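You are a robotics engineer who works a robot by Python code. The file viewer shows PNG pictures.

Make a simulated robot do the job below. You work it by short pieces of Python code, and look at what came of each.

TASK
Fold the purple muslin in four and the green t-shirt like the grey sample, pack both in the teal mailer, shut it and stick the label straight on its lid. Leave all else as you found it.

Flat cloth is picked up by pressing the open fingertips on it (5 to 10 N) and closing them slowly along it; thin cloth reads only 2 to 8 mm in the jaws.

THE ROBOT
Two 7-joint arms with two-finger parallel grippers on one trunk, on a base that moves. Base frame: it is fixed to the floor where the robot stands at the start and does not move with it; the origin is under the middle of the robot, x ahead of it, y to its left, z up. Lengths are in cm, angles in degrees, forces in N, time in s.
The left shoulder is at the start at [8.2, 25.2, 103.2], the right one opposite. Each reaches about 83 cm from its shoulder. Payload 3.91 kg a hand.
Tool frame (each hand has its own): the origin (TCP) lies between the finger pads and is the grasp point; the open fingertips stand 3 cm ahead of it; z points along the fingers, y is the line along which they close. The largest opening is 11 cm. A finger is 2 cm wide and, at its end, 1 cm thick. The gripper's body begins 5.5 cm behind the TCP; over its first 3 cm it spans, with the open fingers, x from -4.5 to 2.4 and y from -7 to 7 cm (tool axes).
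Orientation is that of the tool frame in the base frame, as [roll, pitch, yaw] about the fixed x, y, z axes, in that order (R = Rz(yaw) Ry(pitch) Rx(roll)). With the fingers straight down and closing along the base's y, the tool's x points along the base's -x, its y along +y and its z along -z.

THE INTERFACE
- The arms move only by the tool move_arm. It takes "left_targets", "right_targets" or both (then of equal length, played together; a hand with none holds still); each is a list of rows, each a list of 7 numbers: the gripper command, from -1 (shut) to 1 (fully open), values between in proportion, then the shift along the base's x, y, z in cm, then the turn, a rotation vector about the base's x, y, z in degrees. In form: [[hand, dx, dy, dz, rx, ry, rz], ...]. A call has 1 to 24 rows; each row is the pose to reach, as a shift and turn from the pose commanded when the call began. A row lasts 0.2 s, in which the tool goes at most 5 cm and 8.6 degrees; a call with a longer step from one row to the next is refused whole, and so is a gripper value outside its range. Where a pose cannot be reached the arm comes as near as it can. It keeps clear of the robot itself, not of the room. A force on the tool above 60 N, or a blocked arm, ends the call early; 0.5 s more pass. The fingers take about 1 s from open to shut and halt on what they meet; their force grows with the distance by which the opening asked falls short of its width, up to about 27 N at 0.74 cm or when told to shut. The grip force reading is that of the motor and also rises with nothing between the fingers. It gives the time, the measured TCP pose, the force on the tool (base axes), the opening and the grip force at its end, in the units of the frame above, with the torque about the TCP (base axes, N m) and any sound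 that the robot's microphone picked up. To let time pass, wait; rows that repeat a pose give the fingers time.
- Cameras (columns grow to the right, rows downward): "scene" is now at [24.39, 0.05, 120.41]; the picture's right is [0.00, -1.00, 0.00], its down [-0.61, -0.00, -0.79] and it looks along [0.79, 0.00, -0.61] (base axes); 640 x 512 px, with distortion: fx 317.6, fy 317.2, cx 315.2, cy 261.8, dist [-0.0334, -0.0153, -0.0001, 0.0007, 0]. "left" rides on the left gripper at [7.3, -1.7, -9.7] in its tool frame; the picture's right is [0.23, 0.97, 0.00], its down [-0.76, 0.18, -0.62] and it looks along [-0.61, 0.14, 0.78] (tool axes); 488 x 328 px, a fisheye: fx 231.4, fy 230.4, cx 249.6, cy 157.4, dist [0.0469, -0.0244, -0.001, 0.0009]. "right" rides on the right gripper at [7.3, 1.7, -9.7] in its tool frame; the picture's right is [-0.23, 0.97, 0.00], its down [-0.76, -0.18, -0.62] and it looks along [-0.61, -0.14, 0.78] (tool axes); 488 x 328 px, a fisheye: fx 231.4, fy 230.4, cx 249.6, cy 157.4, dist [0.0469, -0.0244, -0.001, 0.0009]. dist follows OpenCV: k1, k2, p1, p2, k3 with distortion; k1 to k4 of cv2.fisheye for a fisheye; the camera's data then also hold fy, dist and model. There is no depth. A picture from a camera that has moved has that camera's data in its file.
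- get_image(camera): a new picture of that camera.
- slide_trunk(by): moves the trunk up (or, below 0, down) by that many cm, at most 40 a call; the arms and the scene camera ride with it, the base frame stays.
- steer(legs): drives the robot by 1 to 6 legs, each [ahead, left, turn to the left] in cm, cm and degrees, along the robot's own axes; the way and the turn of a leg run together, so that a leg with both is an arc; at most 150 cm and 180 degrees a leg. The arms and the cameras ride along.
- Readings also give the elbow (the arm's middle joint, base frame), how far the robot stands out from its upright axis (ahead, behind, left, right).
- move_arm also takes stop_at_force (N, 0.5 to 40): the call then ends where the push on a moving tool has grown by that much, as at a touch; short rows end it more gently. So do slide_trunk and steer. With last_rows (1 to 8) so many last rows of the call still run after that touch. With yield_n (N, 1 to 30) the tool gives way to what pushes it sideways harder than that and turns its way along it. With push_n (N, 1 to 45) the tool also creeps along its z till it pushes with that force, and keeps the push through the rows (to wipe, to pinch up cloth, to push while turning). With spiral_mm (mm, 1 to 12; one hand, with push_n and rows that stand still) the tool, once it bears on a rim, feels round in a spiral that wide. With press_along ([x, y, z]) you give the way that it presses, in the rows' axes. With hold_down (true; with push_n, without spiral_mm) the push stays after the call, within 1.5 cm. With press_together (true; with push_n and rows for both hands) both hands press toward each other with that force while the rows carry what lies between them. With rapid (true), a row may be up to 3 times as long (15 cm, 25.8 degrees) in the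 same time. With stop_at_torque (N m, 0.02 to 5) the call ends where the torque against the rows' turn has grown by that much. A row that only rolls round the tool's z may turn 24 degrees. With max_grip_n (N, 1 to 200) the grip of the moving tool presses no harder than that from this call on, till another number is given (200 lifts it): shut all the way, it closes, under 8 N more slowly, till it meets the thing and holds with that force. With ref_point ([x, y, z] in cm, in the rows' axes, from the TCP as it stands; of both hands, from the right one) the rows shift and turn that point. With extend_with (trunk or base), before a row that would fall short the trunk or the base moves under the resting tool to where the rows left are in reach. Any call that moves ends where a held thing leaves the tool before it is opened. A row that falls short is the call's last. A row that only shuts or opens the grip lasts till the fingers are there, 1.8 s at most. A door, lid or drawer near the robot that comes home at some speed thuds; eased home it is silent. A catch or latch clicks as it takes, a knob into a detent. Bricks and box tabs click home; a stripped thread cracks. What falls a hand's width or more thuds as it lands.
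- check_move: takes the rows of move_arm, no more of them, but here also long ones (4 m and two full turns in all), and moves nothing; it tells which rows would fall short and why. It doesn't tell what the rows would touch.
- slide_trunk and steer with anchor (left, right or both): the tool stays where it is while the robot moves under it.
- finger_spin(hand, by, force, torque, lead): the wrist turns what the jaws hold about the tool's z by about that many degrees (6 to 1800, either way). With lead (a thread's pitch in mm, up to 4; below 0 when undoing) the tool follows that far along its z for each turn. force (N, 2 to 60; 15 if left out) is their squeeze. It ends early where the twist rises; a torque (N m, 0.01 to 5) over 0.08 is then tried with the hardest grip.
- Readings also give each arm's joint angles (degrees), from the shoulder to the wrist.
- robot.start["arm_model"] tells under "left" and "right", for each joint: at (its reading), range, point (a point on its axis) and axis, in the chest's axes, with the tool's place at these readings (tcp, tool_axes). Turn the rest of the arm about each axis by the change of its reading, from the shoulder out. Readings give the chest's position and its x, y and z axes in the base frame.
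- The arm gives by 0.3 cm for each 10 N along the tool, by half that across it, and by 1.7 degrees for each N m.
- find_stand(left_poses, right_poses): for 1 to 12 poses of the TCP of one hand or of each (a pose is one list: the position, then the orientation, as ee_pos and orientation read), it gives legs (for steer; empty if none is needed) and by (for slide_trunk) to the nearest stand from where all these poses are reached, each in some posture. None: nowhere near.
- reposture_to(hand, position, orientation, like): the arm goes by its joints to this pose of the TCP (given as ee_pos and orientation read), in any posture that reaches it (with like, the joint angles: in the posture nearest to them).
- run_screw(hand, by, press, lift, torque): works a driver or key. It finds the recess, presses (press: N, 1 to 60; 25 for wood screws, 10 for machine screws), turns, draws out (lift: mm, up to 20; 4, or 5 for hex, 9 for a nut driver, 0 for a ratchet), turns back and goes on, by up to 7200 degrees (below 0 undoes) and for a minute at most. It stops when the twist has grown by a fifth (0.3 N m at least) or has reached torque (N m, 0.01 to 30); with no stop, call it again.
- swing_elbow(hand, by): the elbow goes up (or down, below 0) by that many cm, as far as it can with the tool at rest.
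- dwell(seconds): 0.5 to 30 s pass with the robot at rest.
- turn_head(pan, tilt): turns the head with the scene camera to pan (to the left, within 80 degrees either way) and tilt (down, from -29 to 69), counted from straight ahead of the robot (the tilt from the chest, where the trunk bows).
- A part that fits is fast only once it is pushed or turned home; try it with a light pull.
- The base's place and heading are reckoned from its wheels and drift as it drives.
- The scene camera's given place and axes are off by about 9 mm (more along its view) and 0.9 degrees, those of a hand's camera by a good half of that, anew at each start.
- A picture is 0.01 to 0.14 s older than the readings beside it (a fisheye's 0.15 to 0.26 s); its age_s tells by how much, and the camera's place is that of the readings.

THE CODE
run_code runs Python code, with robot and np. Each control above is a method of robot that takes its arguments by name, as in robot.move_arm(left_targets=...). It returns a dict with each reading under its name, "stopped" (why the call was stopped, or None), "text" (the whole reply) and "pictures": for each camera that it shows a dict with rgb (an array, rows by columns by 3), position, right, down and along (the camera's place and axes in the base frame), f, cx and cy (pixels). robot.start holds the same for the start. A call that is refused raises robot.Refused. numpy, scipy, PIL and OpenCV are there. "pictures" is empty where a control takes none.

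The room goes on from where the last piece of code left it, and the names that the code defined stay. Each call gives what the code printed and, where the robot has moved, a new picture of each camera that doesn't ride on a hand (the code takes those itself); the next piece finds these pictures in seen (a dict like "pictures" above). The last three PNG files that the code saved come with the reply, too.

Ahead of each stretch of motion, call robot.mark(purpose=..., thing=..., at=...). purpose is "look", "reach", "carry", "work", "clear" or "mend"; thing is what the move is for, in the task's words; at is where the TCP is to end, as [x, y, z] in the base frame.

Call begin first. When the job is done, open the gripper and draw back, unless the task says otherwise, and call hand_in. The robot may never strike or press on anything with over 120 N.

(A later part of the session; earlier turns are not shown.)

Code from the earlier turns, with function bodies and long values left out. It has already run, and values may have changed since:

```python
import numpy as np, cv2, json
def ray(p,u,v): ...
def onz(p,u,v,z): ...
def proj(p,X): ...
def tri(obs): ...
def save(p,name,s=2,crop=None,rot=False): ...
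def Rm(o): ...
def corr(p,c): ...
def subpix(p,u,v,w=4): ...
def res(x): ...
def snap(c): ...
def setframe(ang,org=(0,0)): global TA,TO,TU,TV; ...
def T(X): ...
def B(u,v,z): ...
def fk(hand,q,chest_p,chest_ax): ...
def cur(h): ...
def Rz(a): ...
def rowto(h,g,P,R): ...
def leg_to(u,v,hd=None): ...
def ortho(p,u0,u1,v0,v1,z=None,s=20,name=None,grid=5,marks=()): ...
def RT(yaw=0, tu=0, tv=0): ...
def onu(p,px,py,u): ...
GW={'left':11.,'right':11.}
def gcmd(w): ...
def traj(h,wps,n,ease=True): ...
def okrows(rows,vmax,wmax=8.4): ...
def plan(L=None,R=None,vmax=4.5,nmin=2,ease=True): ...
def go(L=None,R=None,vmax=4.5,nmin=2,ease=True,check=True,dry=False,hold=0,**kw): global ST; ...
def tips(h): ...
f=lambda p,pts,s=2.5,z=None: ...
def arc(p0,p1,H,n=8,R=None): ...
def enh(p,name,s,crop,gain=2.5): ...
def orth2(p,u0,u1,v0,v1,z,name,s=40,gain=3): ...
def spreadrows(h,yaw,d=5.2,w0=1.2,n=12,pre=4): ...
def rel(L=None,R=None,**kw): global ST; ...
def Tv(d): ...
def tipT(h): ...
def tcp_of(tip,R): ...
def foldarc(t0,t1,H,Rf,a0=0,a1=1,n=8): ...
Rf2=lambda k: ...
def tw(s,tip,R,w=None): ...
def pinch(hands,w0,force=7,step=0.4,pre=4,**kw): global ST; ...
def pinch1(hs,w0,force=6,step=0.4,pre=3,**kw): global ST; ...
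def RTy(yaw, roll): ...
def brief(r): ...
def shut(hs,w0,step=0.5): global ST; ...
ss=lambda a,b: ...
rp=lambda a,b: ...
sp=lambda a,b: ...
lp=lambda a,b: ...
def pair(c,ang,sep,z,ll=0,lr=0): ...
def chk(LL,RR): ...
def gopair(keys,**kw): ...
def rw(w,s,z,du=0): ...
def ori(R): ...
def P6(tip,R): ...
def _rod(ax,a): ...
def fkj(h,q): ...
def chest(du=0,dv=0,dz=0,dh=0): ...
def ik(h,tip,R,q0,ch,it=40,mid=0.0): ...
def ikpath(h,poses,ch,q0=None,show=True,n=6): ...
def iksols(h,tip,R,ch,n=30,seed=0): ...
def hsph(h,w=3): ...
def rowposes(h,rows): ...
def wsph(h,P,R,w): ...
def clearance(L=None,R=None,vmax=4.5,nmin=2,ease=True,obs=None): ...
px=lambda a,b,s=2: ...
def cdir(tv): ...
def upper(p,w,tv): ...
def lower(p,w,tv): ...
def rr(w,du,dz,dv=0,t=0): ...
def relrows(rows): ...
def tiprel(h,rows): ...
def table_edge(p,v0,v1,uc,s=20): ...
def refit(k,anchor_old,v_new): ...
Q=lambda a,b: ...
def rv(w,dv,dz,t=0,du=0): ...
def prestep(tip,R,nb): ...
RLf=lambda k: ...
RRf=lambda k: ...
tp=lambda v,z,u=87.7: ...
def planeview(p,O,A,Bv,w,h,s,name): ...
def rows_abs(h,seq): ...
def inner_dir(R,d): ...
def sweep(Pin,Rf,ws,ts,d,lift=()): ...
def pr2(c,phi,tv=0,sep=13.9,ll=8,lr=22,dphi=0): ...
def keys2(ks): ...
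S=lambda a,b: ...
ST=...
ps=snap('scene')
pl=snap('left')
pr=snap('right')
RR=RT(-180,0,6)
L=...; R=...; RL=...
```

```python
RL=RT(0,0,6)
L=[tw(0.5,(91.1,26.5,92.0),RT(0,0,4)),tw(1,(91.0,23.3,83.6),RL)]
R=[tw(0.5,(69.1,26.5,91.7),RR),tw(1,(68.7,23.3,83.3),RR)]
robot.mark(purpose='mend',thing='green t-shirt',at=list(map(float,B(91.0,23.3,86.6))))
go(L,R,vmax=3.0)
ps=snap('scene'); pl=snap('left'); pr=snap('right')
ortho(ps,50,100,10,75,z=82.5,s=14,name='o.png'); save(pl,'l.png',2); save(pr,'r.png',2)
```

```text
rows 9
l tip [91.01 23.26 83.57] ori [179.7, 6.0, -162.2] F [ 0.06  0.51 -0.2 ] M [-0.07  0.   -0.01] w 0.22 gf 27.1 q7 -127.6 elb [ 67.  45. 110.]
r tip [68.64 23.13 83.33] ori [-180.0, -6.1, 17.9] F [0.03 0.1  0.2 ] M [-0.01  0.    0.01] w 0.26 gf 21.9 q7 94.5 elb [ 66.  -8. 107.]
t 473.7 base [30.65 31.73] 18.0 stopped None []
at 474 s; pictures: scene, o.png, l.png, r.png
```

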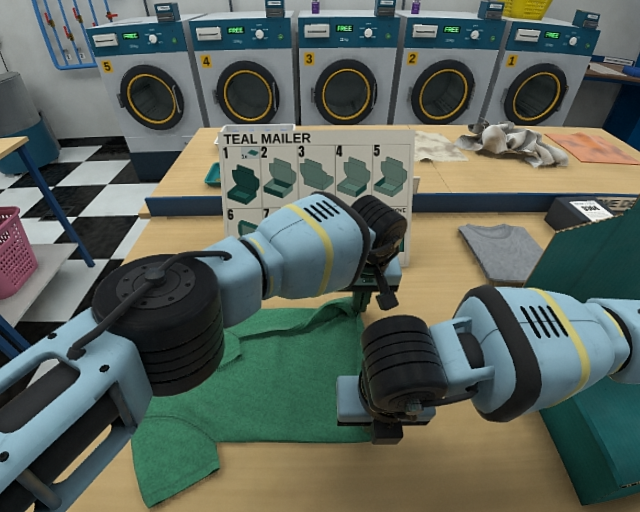

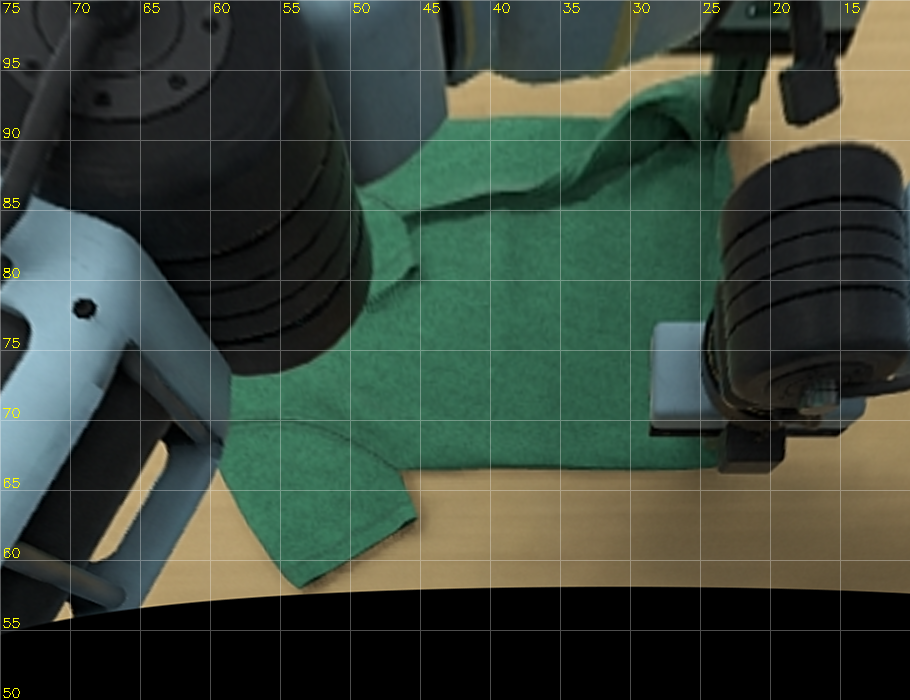

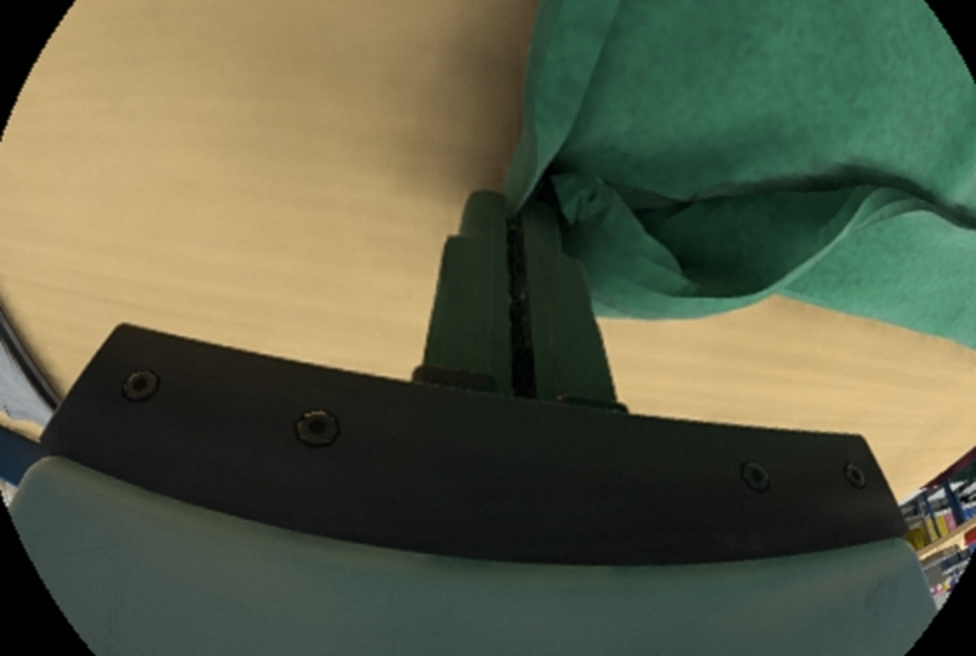

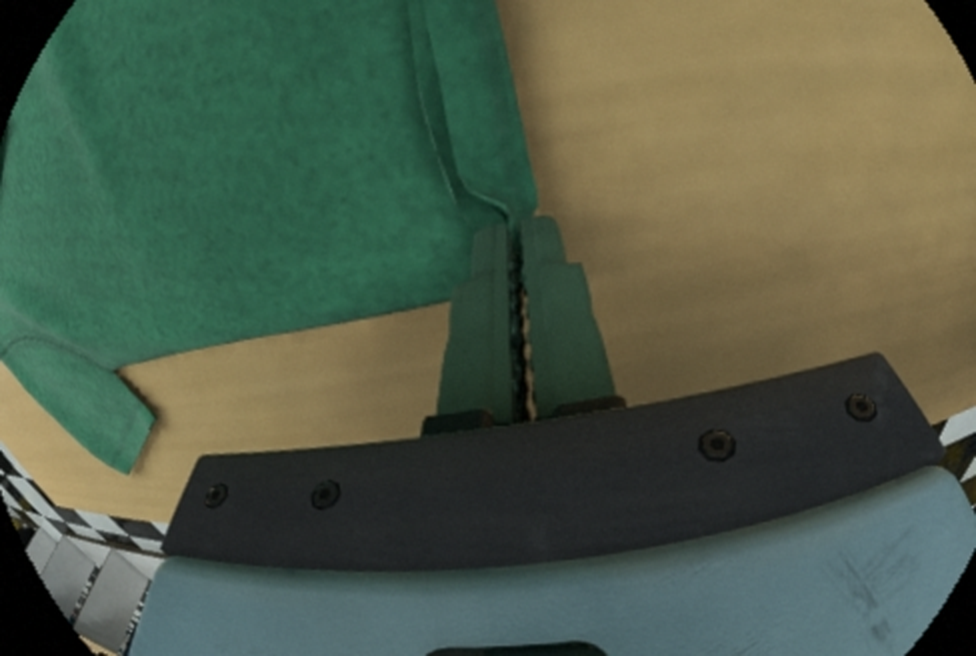

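```python
enh(ps,'s.png',8,(270,280,400,350),gain=2.0)
enh(pl,'l.png',4,(230,30,488,190),gain=2.0)
print(T(ps['position']),T(pl['position']))
```

```text
[ 50.59  31.5  132.65] [83.73 21.61 94.75]
at 474 s; pictures: s.png, l.png
```

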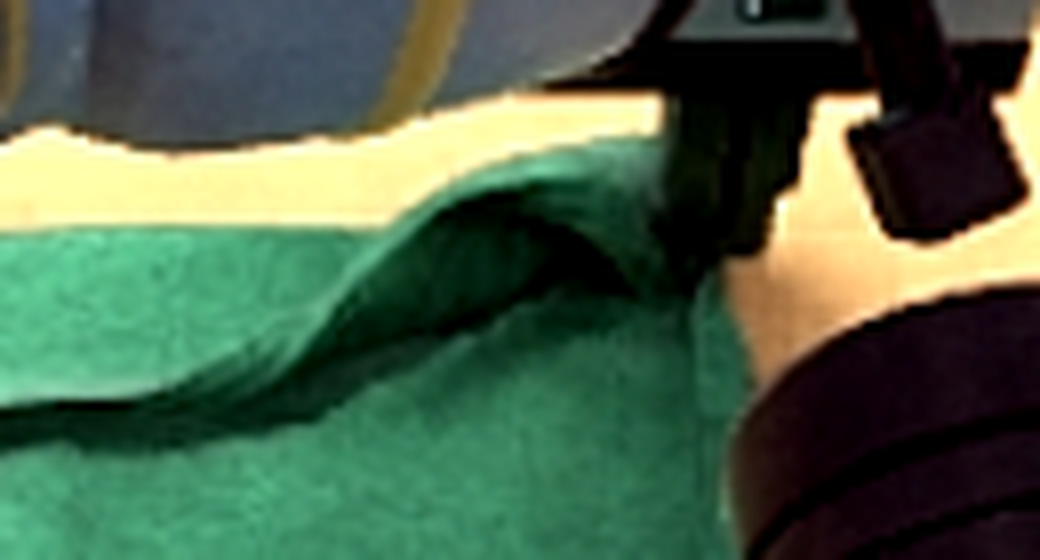

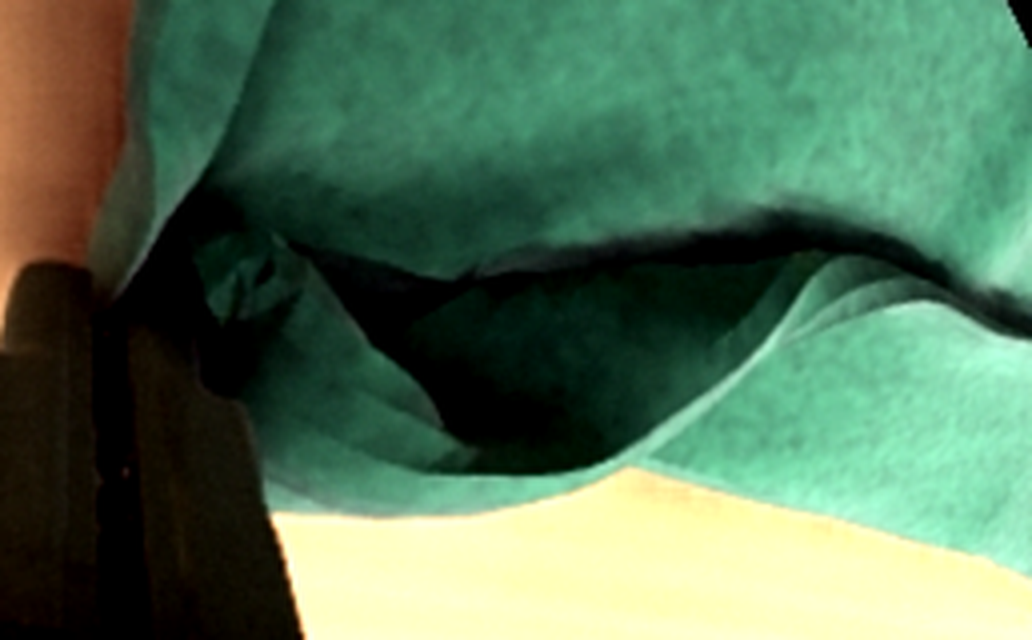

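```python
Ra=RT(0,-4,6); Rb=RT(0,-12,6)
seq=[((91.0,23.3,83.3),RT(0,0,6),1.6),((91.0,23.3,83.3),RT(0,0,6),1.6),((90.8,21.8,83.3),Ra,1.6),((90.4,20.0,83.5),RT(0,-9,6),1.6),((90.0,18.8,85.0),Rb,1.6),((89.8,19.2,88.5),Rb,1.6),((89.8,21.0,92.0),RT(0,-8,5),1.6)]
rows=rows_abs('left',seq)
print(robot.check_move(left_targets=rows)['text'])
clearance([tw(1,*seq[4][:2])],None)
```

```text
every row is in reach
n 2 hand-hand [2. 1.] {}
at 474 s; pictures: scene
```

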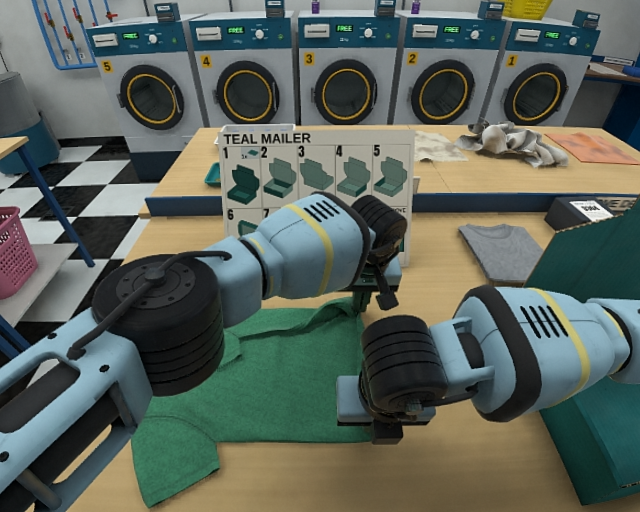

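```python
seq=[((91.0,23.3,83.3),RT(0,0,6),1.6),((90.9,21.8,83.3),Ra,1.6),((90.7,20.0,83.5),RT(0,-9,6),1.6),((90.5,18.8,85.0),Rb,1.6),((90.4,19.2,88.5),Rb,1.6),((90.4,21.5,91.5),RT(0,-8,5),1.6)]
robot.mark(purpose='clear',thing='green t-shirt',at=list(map(float,B(90.4,22,94.5))))
ST=robot.move_arm(left_targets=rows_abs('left',seq)); GW['left']=1.6; brief(ST)
ps=snap('scene'); pl=snap('left')
ortho(ps,60,100,15,55,z=82.5,s=22,name='o.png'); save(pl,'l.png',2); orth2(pl,76,98,17,45,82.8,'o2.png',s=32,gain=2)
```

```text
l tip [90.38 21.48 91.52] ori [-171.7, 5.0, -162.0] F [-0.    0.32 -0.6 ] M [-0.06 -0.01  0.  ] w 1.63 gf 0.1 q7 -123.8 elb [ 69.  49. 114.]
r tip [68.64 23.12 83.31] ori [179.9, -6.1, 17.9] F [-0.25  0.19  0.2 ] M [-0.02 -0.05  0.01] w 0.26 gf 22.3 q7 94.5 elb [ 66.  -8. 107.]
t 475.4 base [30.65 31.73] 18.0 stopped None []
at 476 s; pictures: scene, o.png, l.png, o2.png
```

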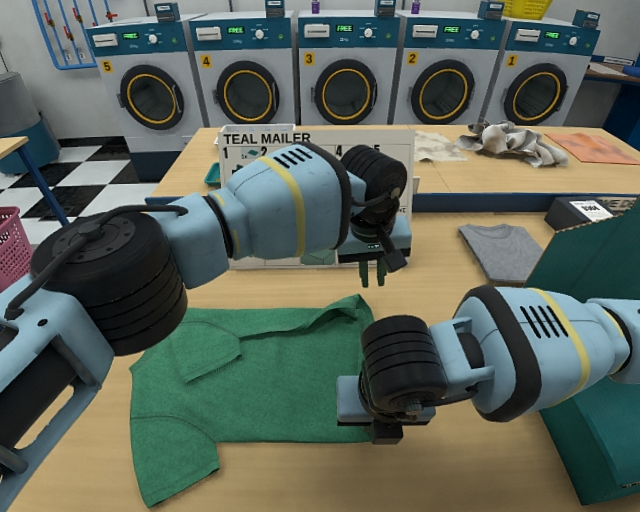

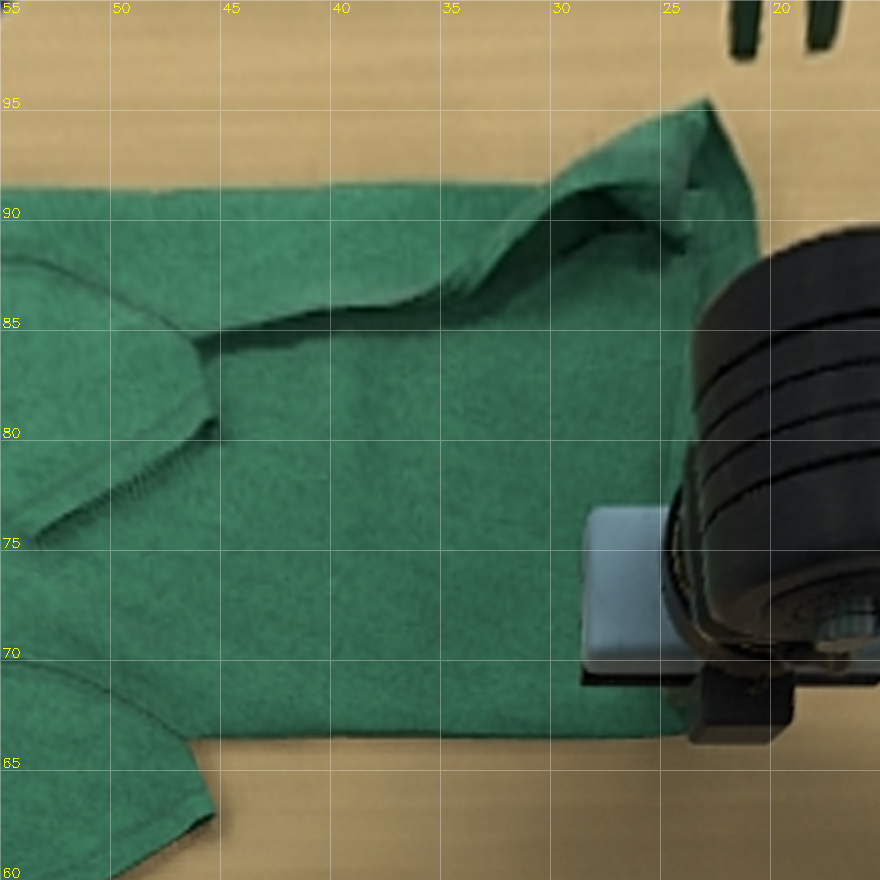

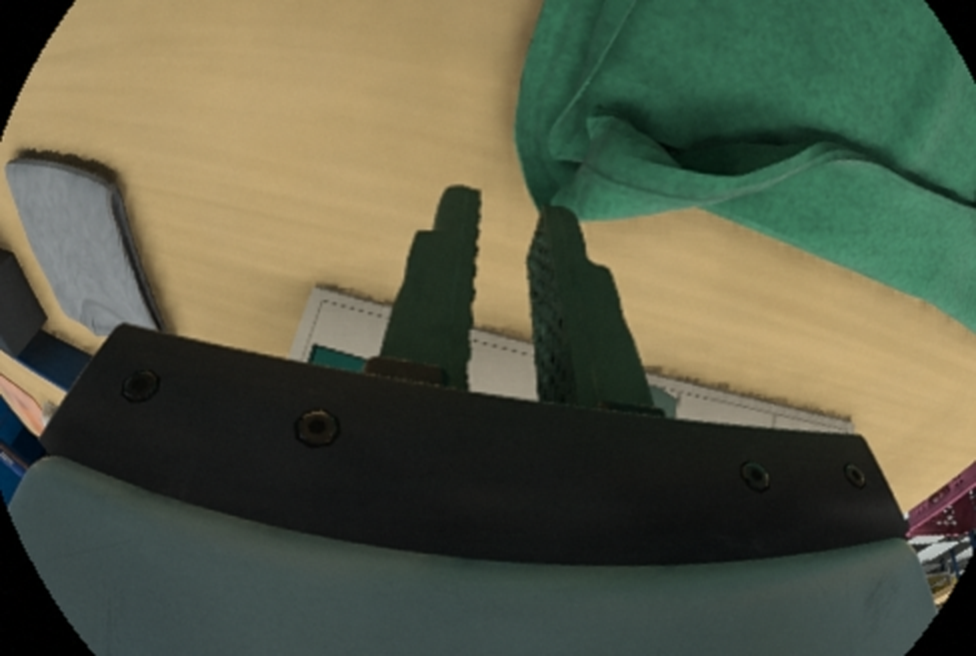

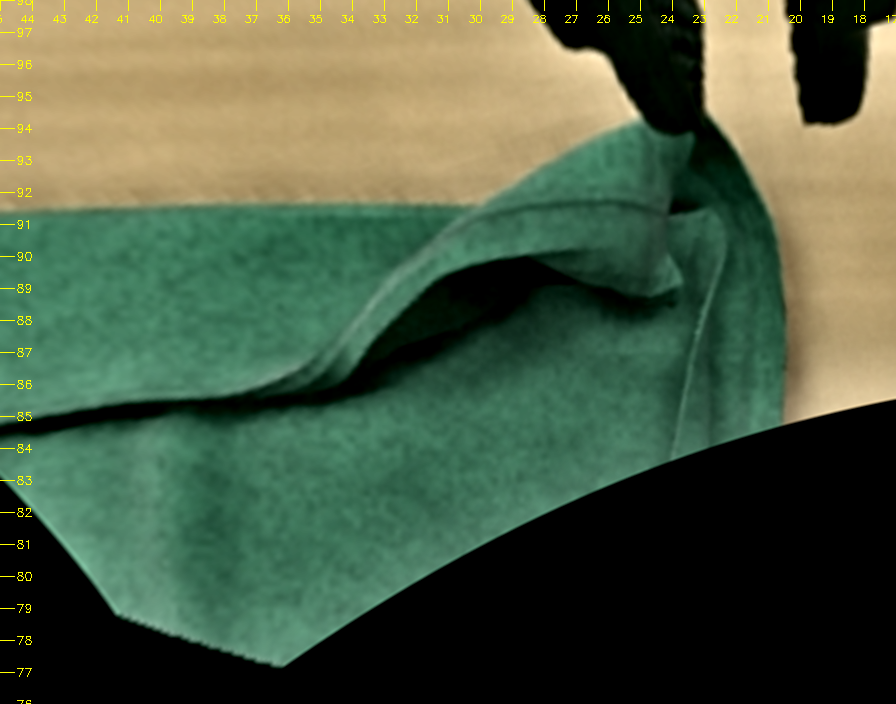

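```python
RR=RT(-180,0,6)
seq=[((68.6,23.1,82.9),RR,1.6),((68.6,21.6,82.9),RR,1.6),((68.6,20.0,83.0),RR,1.6),((68.5,18.6,83.8),RR,1.6),((68.0,18.2,86.5),RR,1.6)]
rows=rows_abs('right',seq); print(robot.check_move(right_targets=rows)['text'])
print(chk([((90.3,25.3,90),RT(90,-4,4)),((90.3,25.3,83.2),RT(90,-4,4)),((84.8,22.6,83.5),RT(90,-4,0)),((80.5,22.6,83.5),RT(90,-4,0))],[((66,19,90),RT(-135,0,6)),((65,21,90),RT(-90,6,8))]))
for tipL in[(90.3,25.3,83.2),(84.8,22.6,83.5),(80.5,22.6,83.5)]:
    for tipR,RRr in[((65,21,90),RT(-90,6,8)),((63,19,90),RT(-90,6,8)),((64,15,90),RT(-90,6,8))]:
        A,ra=wsph('left',B(*tcp_of(tipL,RT(90,-4,2))),RT(90,-4,2),2);Bb,rb=wsph('right',B(*tcp_of(tipR,RRr)),RRr,3.3)
        print(tipL,tipR,round((np.linalg.norm(A[:,None]-Bb[None],axis=2)-ra[:,None]-rb[None]).min(),1))
```

```text
every row is in reach
Traceback (most recent call last):
  File "code171", line 5, in <module>
    print(chk([((90.3,25.3,90),RT(90,-4,4)),((90.3,25.3,83.2),RT(90,-4,4)),((84.8,22.6,83.5),RT(90,-4,0)),((80.5,22.6,83.5),RT(90,-4,0))],[((66,19,90),RT(-135,0,6)),((65,21,90),RT(-90,6,8))]))
          ~~~^^^^^^^^^^^^^^^^^^^^^^^^^^^^^^^^^^^^^^^^^^^^^^^^^^^^^^^^^^^^^^^^^^^^^^^^^^^^^^^^^^^^^^^^^^^^^^^^^^^^^^^^^^^^^^^^^^^^^^^^^^^^^^^^^^^^^^^^^^^^^^^^^^^^^^^^^^^^^^^^^^^^^^^^^^^^^^^^^^
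  File "code71", line 10, in chk
    return robot.check_move(**a)['text']
           ~~~~~~~~~~~~~~~~^^^^^
Refused: give rows for one hand, or as many for the one as for the other
at 476 s; pictures: scene
```

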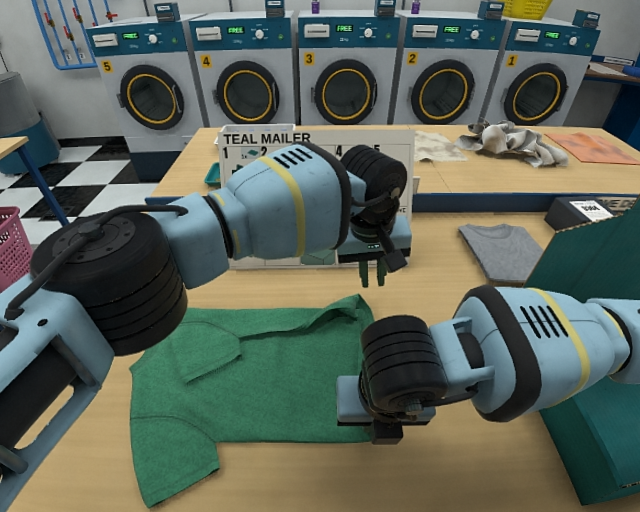

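```python
Rh=((63,19,90),RT(-90,6,8))
print(chk([((90.3,25.3,90),RT(90,-4,4)),((90.3,25.3,83.2),RT(90,-4,4)),((84.8,22.6,83.5),RT(90,-4,0)),((80.5,22.6,83.5),RT(90,-4,0))],[((65,18,90),RT(-135,0,6)),Rh,Rh,Rh]))
def hh(tl,Rl,tr,Rr,wl=2,wr=2):
    A,ra=wsph('left',B(*tcp_of(tl,Rl)),Rl,wl);Bb,rb=wsph('right',B(*tcp_of(tr,Rr)),Rr,wr)
    return round(float((np.linalg.norm(A[:,None]-Bb[None],axis=2)-ra[:,None]-rb[None]).min()),1)
for tipL in[(90.3,25.3,83.2),(84.8,22.6,83.5),(80.5,22.6,83.5)]:
    print(tipL,[hh(tipL,RT(90,-4,2),tipR,RRr) for tipR,RRr in[((65,21,90),RT(-90,6,8)),((63,19,90),RT(-90,6,8)),((64,15,90),RT(-90,6,8))]])
```

```text
every row is in reach
(90.3, 25.3, 83.2) [13.5, 15.9, 16.8]
(84.8, 22.6, 83.5) [7.9, 10.1, 10.9]
(80.5, 22.6, 83.5) [4.5, 6.6, 8.0]
at 476 s; pictures: scene
```

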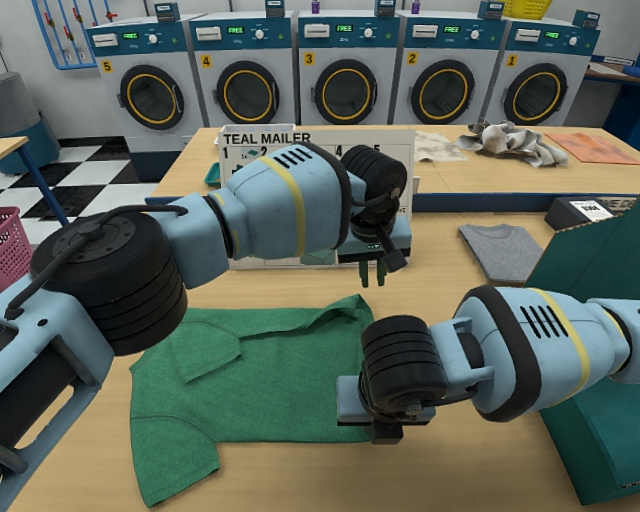

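```python
robot.mark(purpose='clear',thing='green t-shirt',at=list(map(float,B(65,20,92))))
ST=robot.move_arm(right_targets=rows); GW['right']=1.6; brief(ST)
L=[tw(1,(90.3,25.3,88.5),RT(90,-3,3),3.6)]
R=[tw(0.4,(66,18.5,89),RT(-145,2,7)),tw(1,(65,20.5,89),RT(-90,4,6),3.3)]
clearance(L,R)
robot.mark(purpose='mend',thing='green t-shirt',at=list(map(float,B(90.3,25.3,91.5))))
go(L,R)
ps=snap('scene'); pl=snap('left'); pr=snap('right')
save(pl,'l.png',2); orth2(pl,76,98,17,42,83.0,'o2.png',s=32,gain=2); orth2(pr,60,82,16,40,82.5,'o.png',s=32,gain=2)
```

```text
l tip [90.39 21.5  91.5 ] ori [-171.8, 5.0, -162.0] F [-0.06  0.13 -0.4 ] M [-0.03 -0.01 -0.01] w 1.63 gf 0.1 q7 -123.9 elb [ 69.  48. 114.]
r tip [68.04 18.24 86.54] ori [-180.0, -6.1, 17.9] F [-0.13 -0.06 -0.6 ] M [ 0.01 -0.03  0.01] w 1.55 gf 0.0 q7 91.1 elb [ 63. -13. 109.]
t 477.0 base [30.65 31.73] 18.0 stopped None []
n 17 hand-hand [ 4.  4.  4.  4.  5.  6.  7.  9. 11. 11. 12. 12. 13. 12. 12. 12. 12.] {}
rows 17
l tip [90.37 25.34 88.52] ori [-177.1, -2.9, -72.5] F [ 0.22  0.03 -0.1 ] M [-0.    0.02 -0.01] w 3.4 gf 0.0 q7 -35.3 elb [ 69.  50. 113.]
r tip [65.   20.48 88.92] ori [174.2, -3.7, 108.3] F [-0.18 -0.57  0.  ] M [ 0.07 -0.03  0.02] w 3.26 gf 0.1 q7 9.0 elb [ 65. -12. 113.]
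t 480.7 base [30.65 31.73] 18.0 stopped None []
at 481 s; pictures: scene, l.png, o2.png, o.png
```

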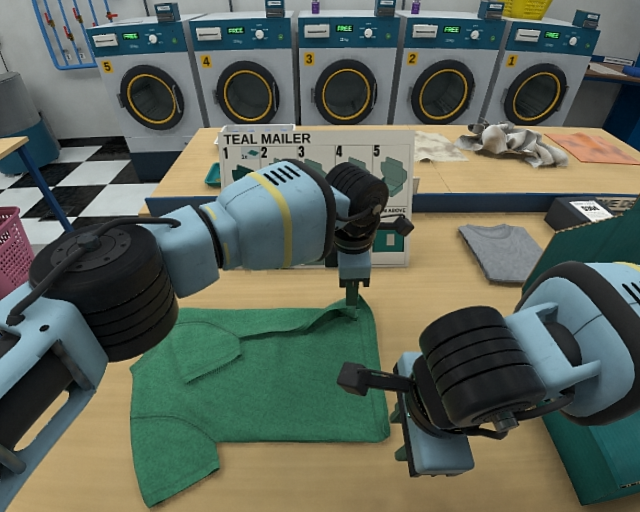

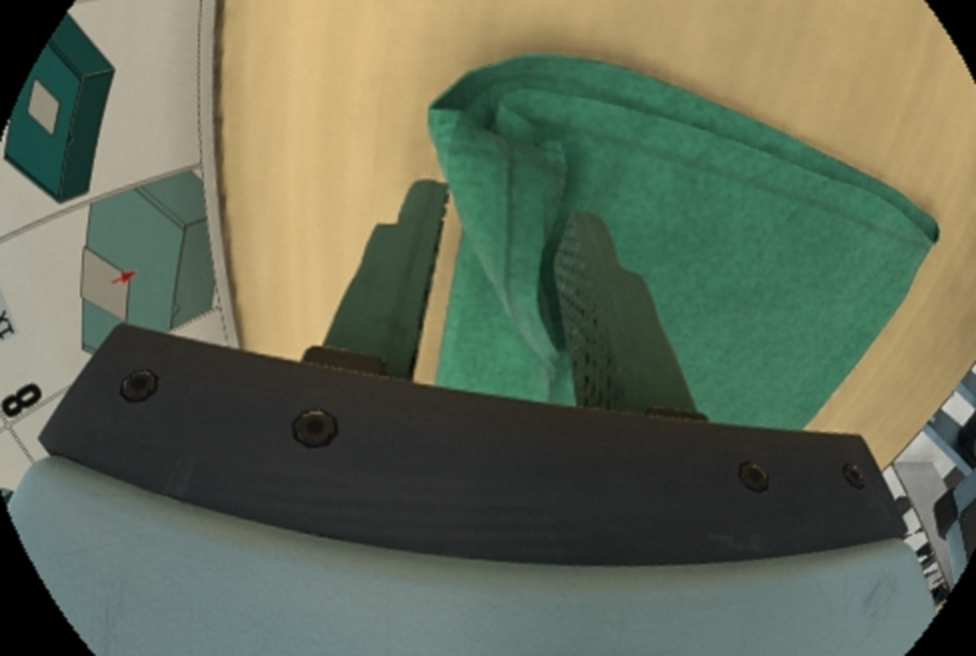

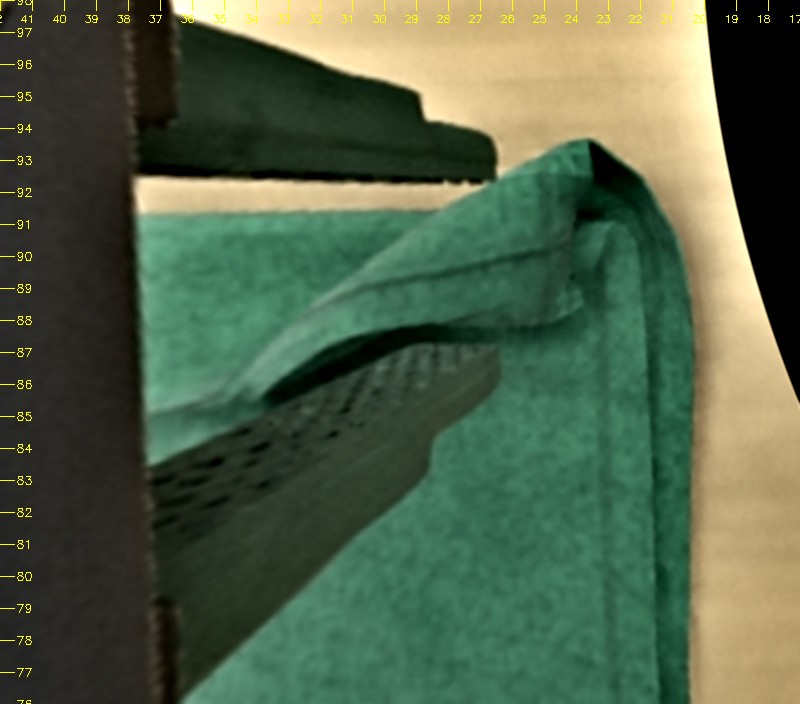

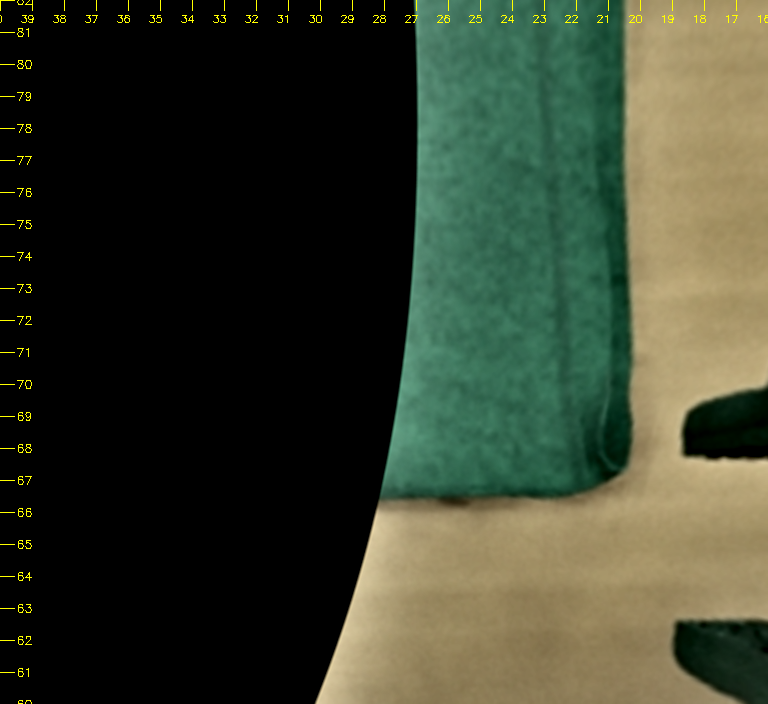

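```python
RL=RT(90,-3,3)
go([tw(0.6,(89.6,25.3,85.3),RL,3.9),tw(1,(89.6,25.3,83.3),RL,3.9)],None,vmax=2.0)
rel(L=[(w,0,0,0) for w in(3.3,2.7,2.1,1.5,0.9,0.3,0,0)])
pl=snap('left'); save(pl,'l.png',2)
```

```text
rows 4
l tip [89.55 25.26 83.34] ori [-177.1, -2.9, -72.5] F [-0.13  0.25 -0.1 ] M [-0.02 -0.03  0.  ] w 3.81 gf 0.0 q7 -34.5 elb [ 69.  50. 110.]
r tip [64.99 20.5  88.94] ori [174.2, -3.7, 108.3] F [-0.09 -0.6   0.1 ] M [ 0.08 -0.02  0.02] w 3.26 gf 0.0 q7 9.1 elb [ 65. -12. 113.]
t 482.0 base [30.65 31.73] 18.0 stopped None []
l tip [89.55 25.27 83.34] ori [-177.1, -2.9, -72.0] F [-0.16  0.16  0.  ] M [-0.03 -0.02  0.  ] w 0.33 gf 4.3 q7 -33.9 elb [ 69.  50. 110.]
r tip [64.99 20.49 88.93] ori [174.2, -3.7, 108.3] F [-0.18 -0.57  0.  ] M [ 0.08 -0.02  0.02] w 3.26 gf 0.0 q7 9.1 elb [ 65. -12. 113.]
t 489.3 base [30.65 31.73] 18.0 stopped None []
at 489 s; pictures: scene, l.png
```

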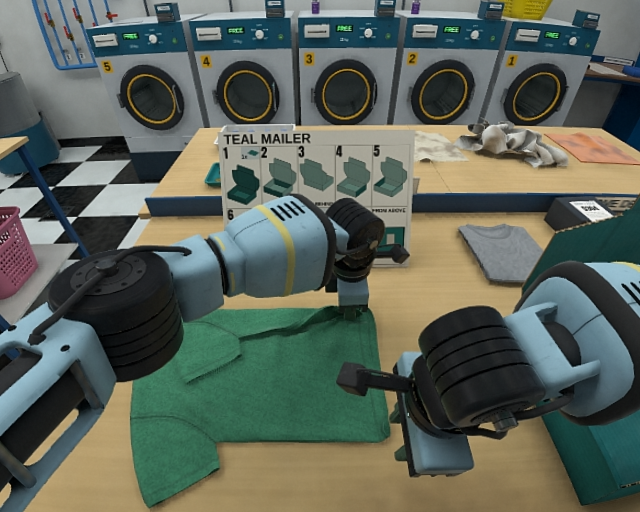

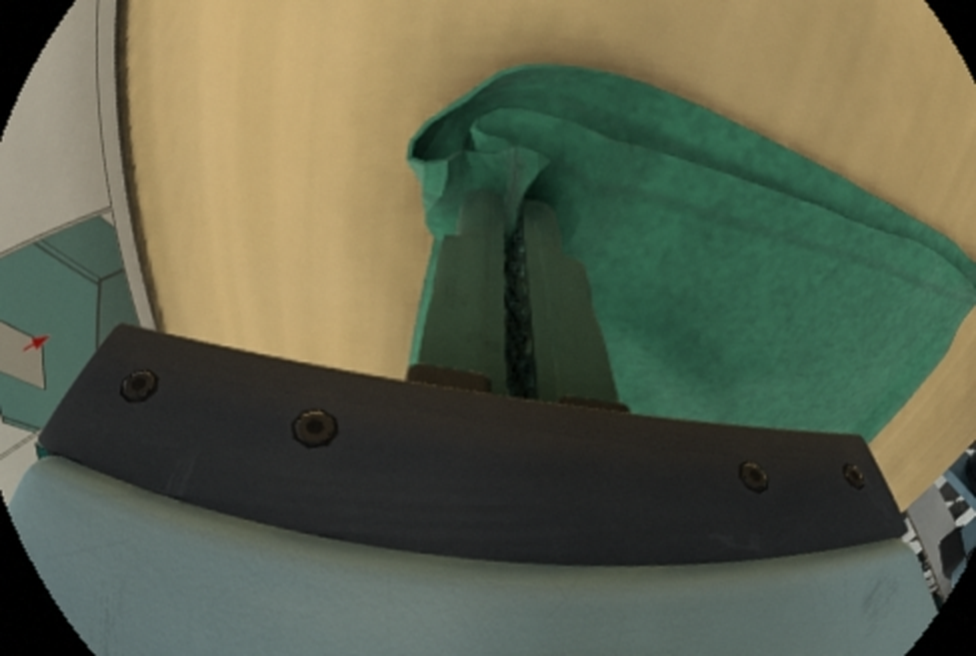

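```python
go([tw(0.35,(89.0,24.6,85.8),RL),tw(0.75,(86.8,22.8,85.6),RL),tw(1,(85.6,22.2,84.2),RT(90,-3,0))],None,vmax=1.8)
pl=snap('left'); save(pl,'l.png',2); ps=snap('scene'); ortho(ps,60,100,15,55,z=82.5,s=22,name='o.png')
```

```text
rows 7
l tip [85.52 22.19 84.2 ] ori [-179.7, -3.1, -72.2] F [-0.16  0.47  0.  ] M [-0.03 -0.03  0.  ] w 0.33 gf 4.4 q7 -27.7 elb [ 69.  49. 110.]
r tip [64.99 20.5  88.93] ori [174.2, -3.7, 108.3] F [-0.15 -0.48  0.  ] M [ 0.08 -0.02  0.03] w 3.26 gf 0.0 q7 9.1 elb [ 65. -12. 113.]
t 491.1 base [30.65 31.73] 18.0 stopped None []
at 491 s; pictures: scene, l.png, o.png
```

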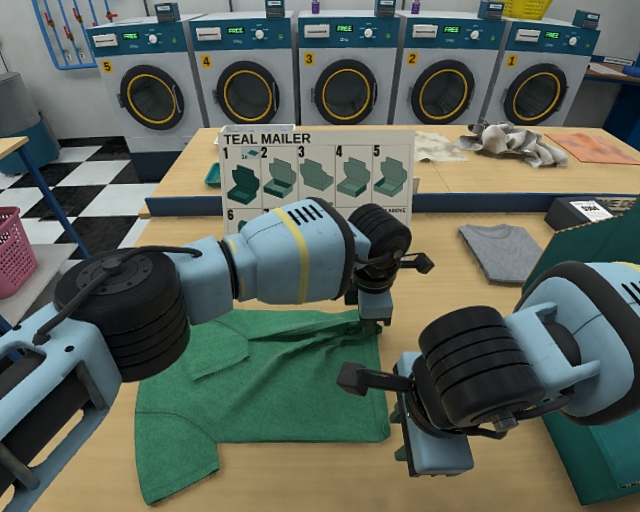

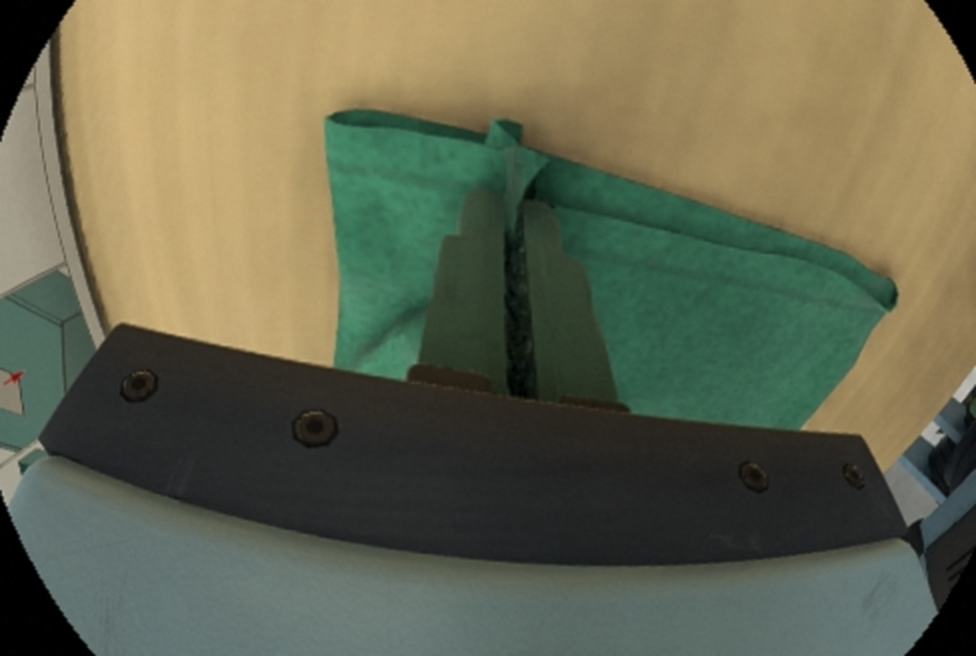

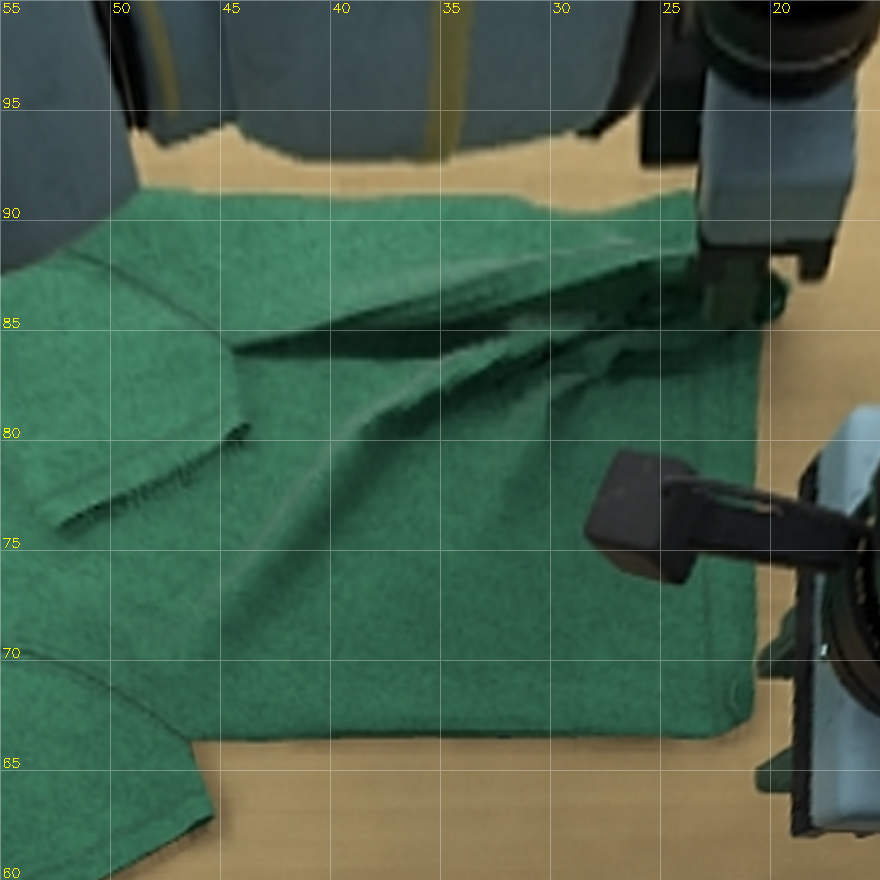

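```python
RL=RT(90,-3,0)
seq=[((85.6,22.2,83.5),RL,0),((85.6,22.2,83.5),RL,2.0),((85.2,22.2,84.3),RL,2.0),((84.6,22.4,86.5),RL,2.2),((83.8,23.6,89.5),RL,2.6),((82.5,26,92),RL,3.0)]
ST=robot.move_arm(left_targets=rows_abs('left',seq)); GW['left']=3.0; brief(ST)
pl=snap('left'); save(pl,'l.png',2); ps=snap('scene'); ortho(ps,60,100,15,55,z=82.5,s=22,name='o.png'); orth2(pl,72,96,17,42,82.8,'o2.png',s=32,gain=2)
```

```text
l tip [82.6  26.   92.05] ori [-179.9, -3.1, -72.3] F [ 0.13  0.06 -0.4 ] M [-0.    0.02  0.  ] w 2.96 gf 0.0 q7 -18.5 elb [ 70.  55. 114.]
r tip [65.   20.46 88.91] ori [174.2, -3.8, 108.3] F [-0.31 -0.32 -0.1 ] M [ 0.05 -0.05  0.01] w 3.26 gf 0.0 q7 9.1 elb [ 65. -12. 113.]
t 497.8 base [30.65 31.73] 18.0 stopped None []
at 498 s; pictures: scene, l.png, o.png, o2.png
```

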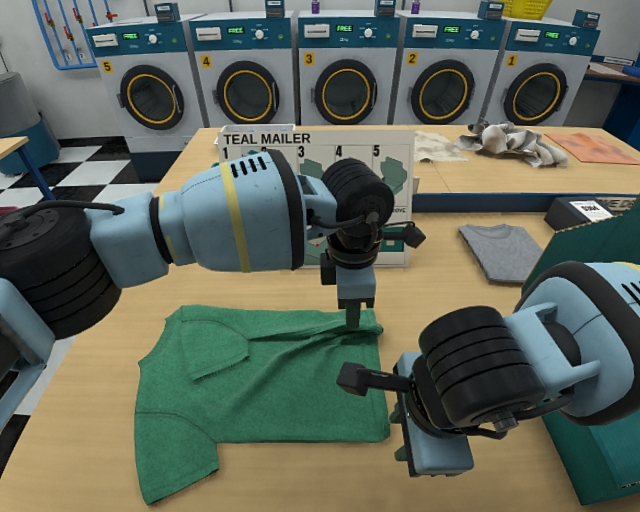

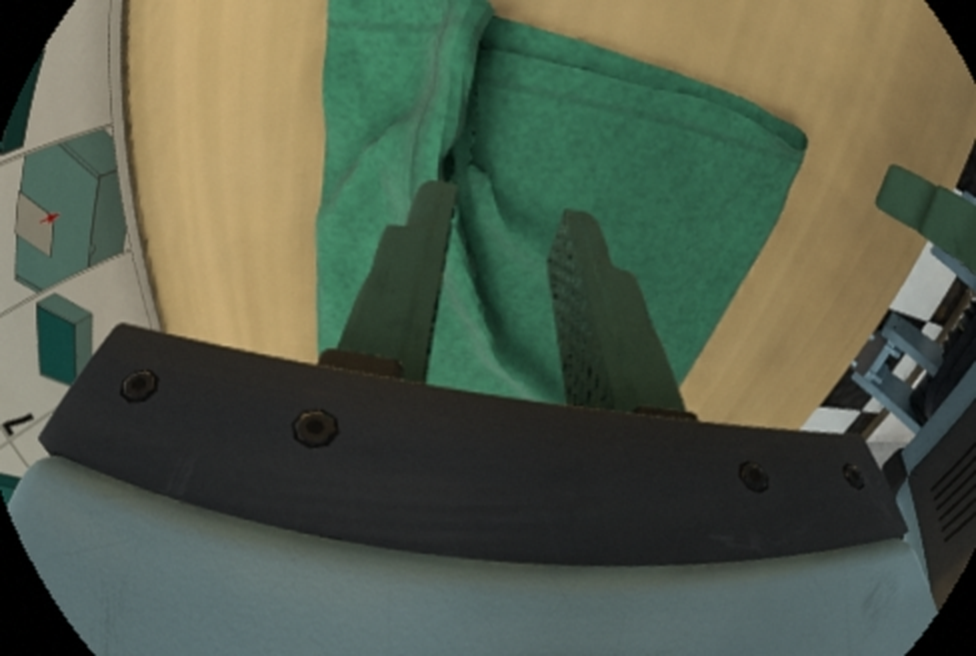

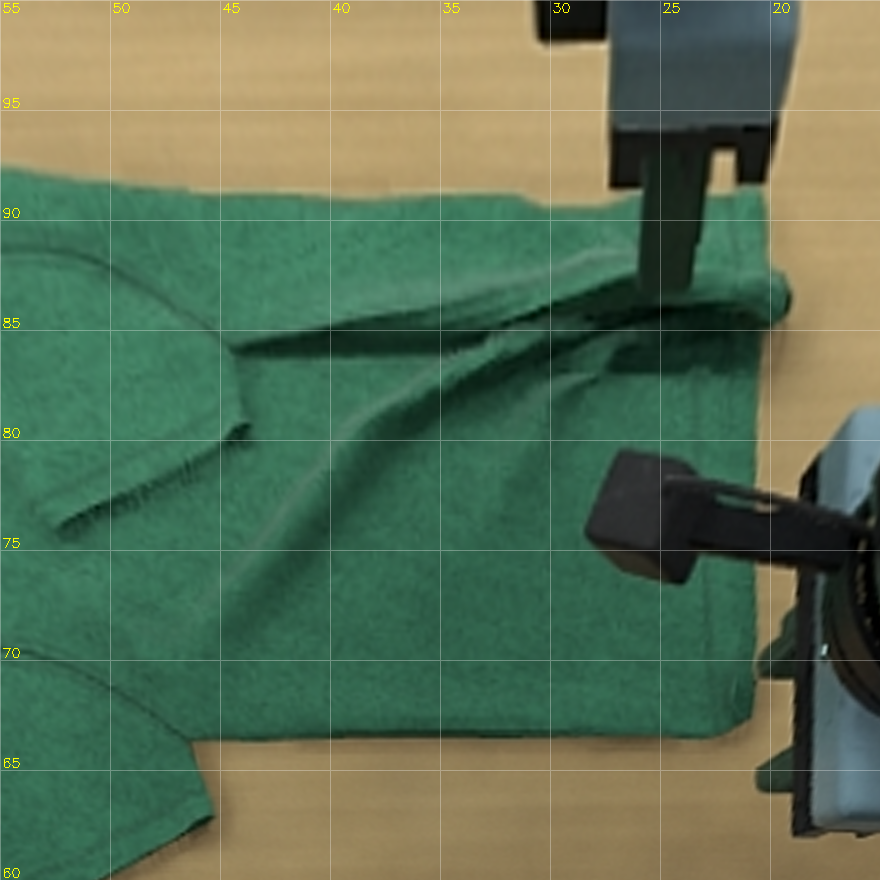

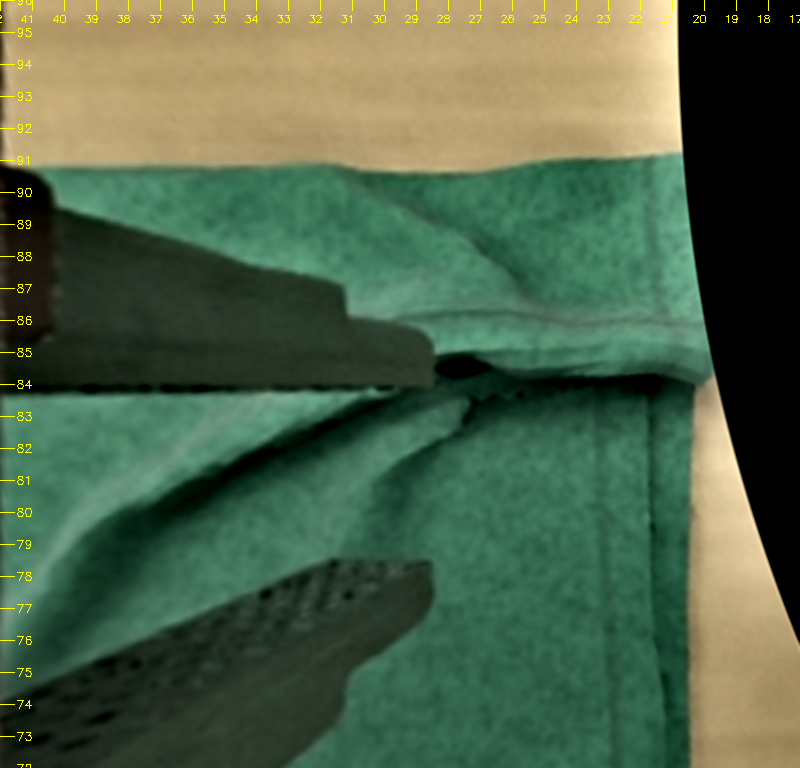

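```python
ortho(ps,53,98,15,70,z=82.4,s=18,name='o.png')
RL=RT(90,0,0); RR=RT(-90,0,0)
print(chk([((61,52.5,88),RL),((61,52.5,82.7),RL),((74,52.5,97),RL),((87,52.5,84),RL),((93,52.5,84),RL)],[((69,23,87),RR),((69,23,82.5),RR),((74,23,90),RR),((79,23,84),RR),((85,23,84),RR)]))
```

```text
left hand would fall short: row 1 (row 1: joint 4 at its end (1 is at the shoulder); short by 0.4 cm and 0.0 degrees; another posture of the arm reaches the last pose; with extend_with the robot looks for a place from which the rows are in reach)
at 498 s; pictures: scene, o.png
```

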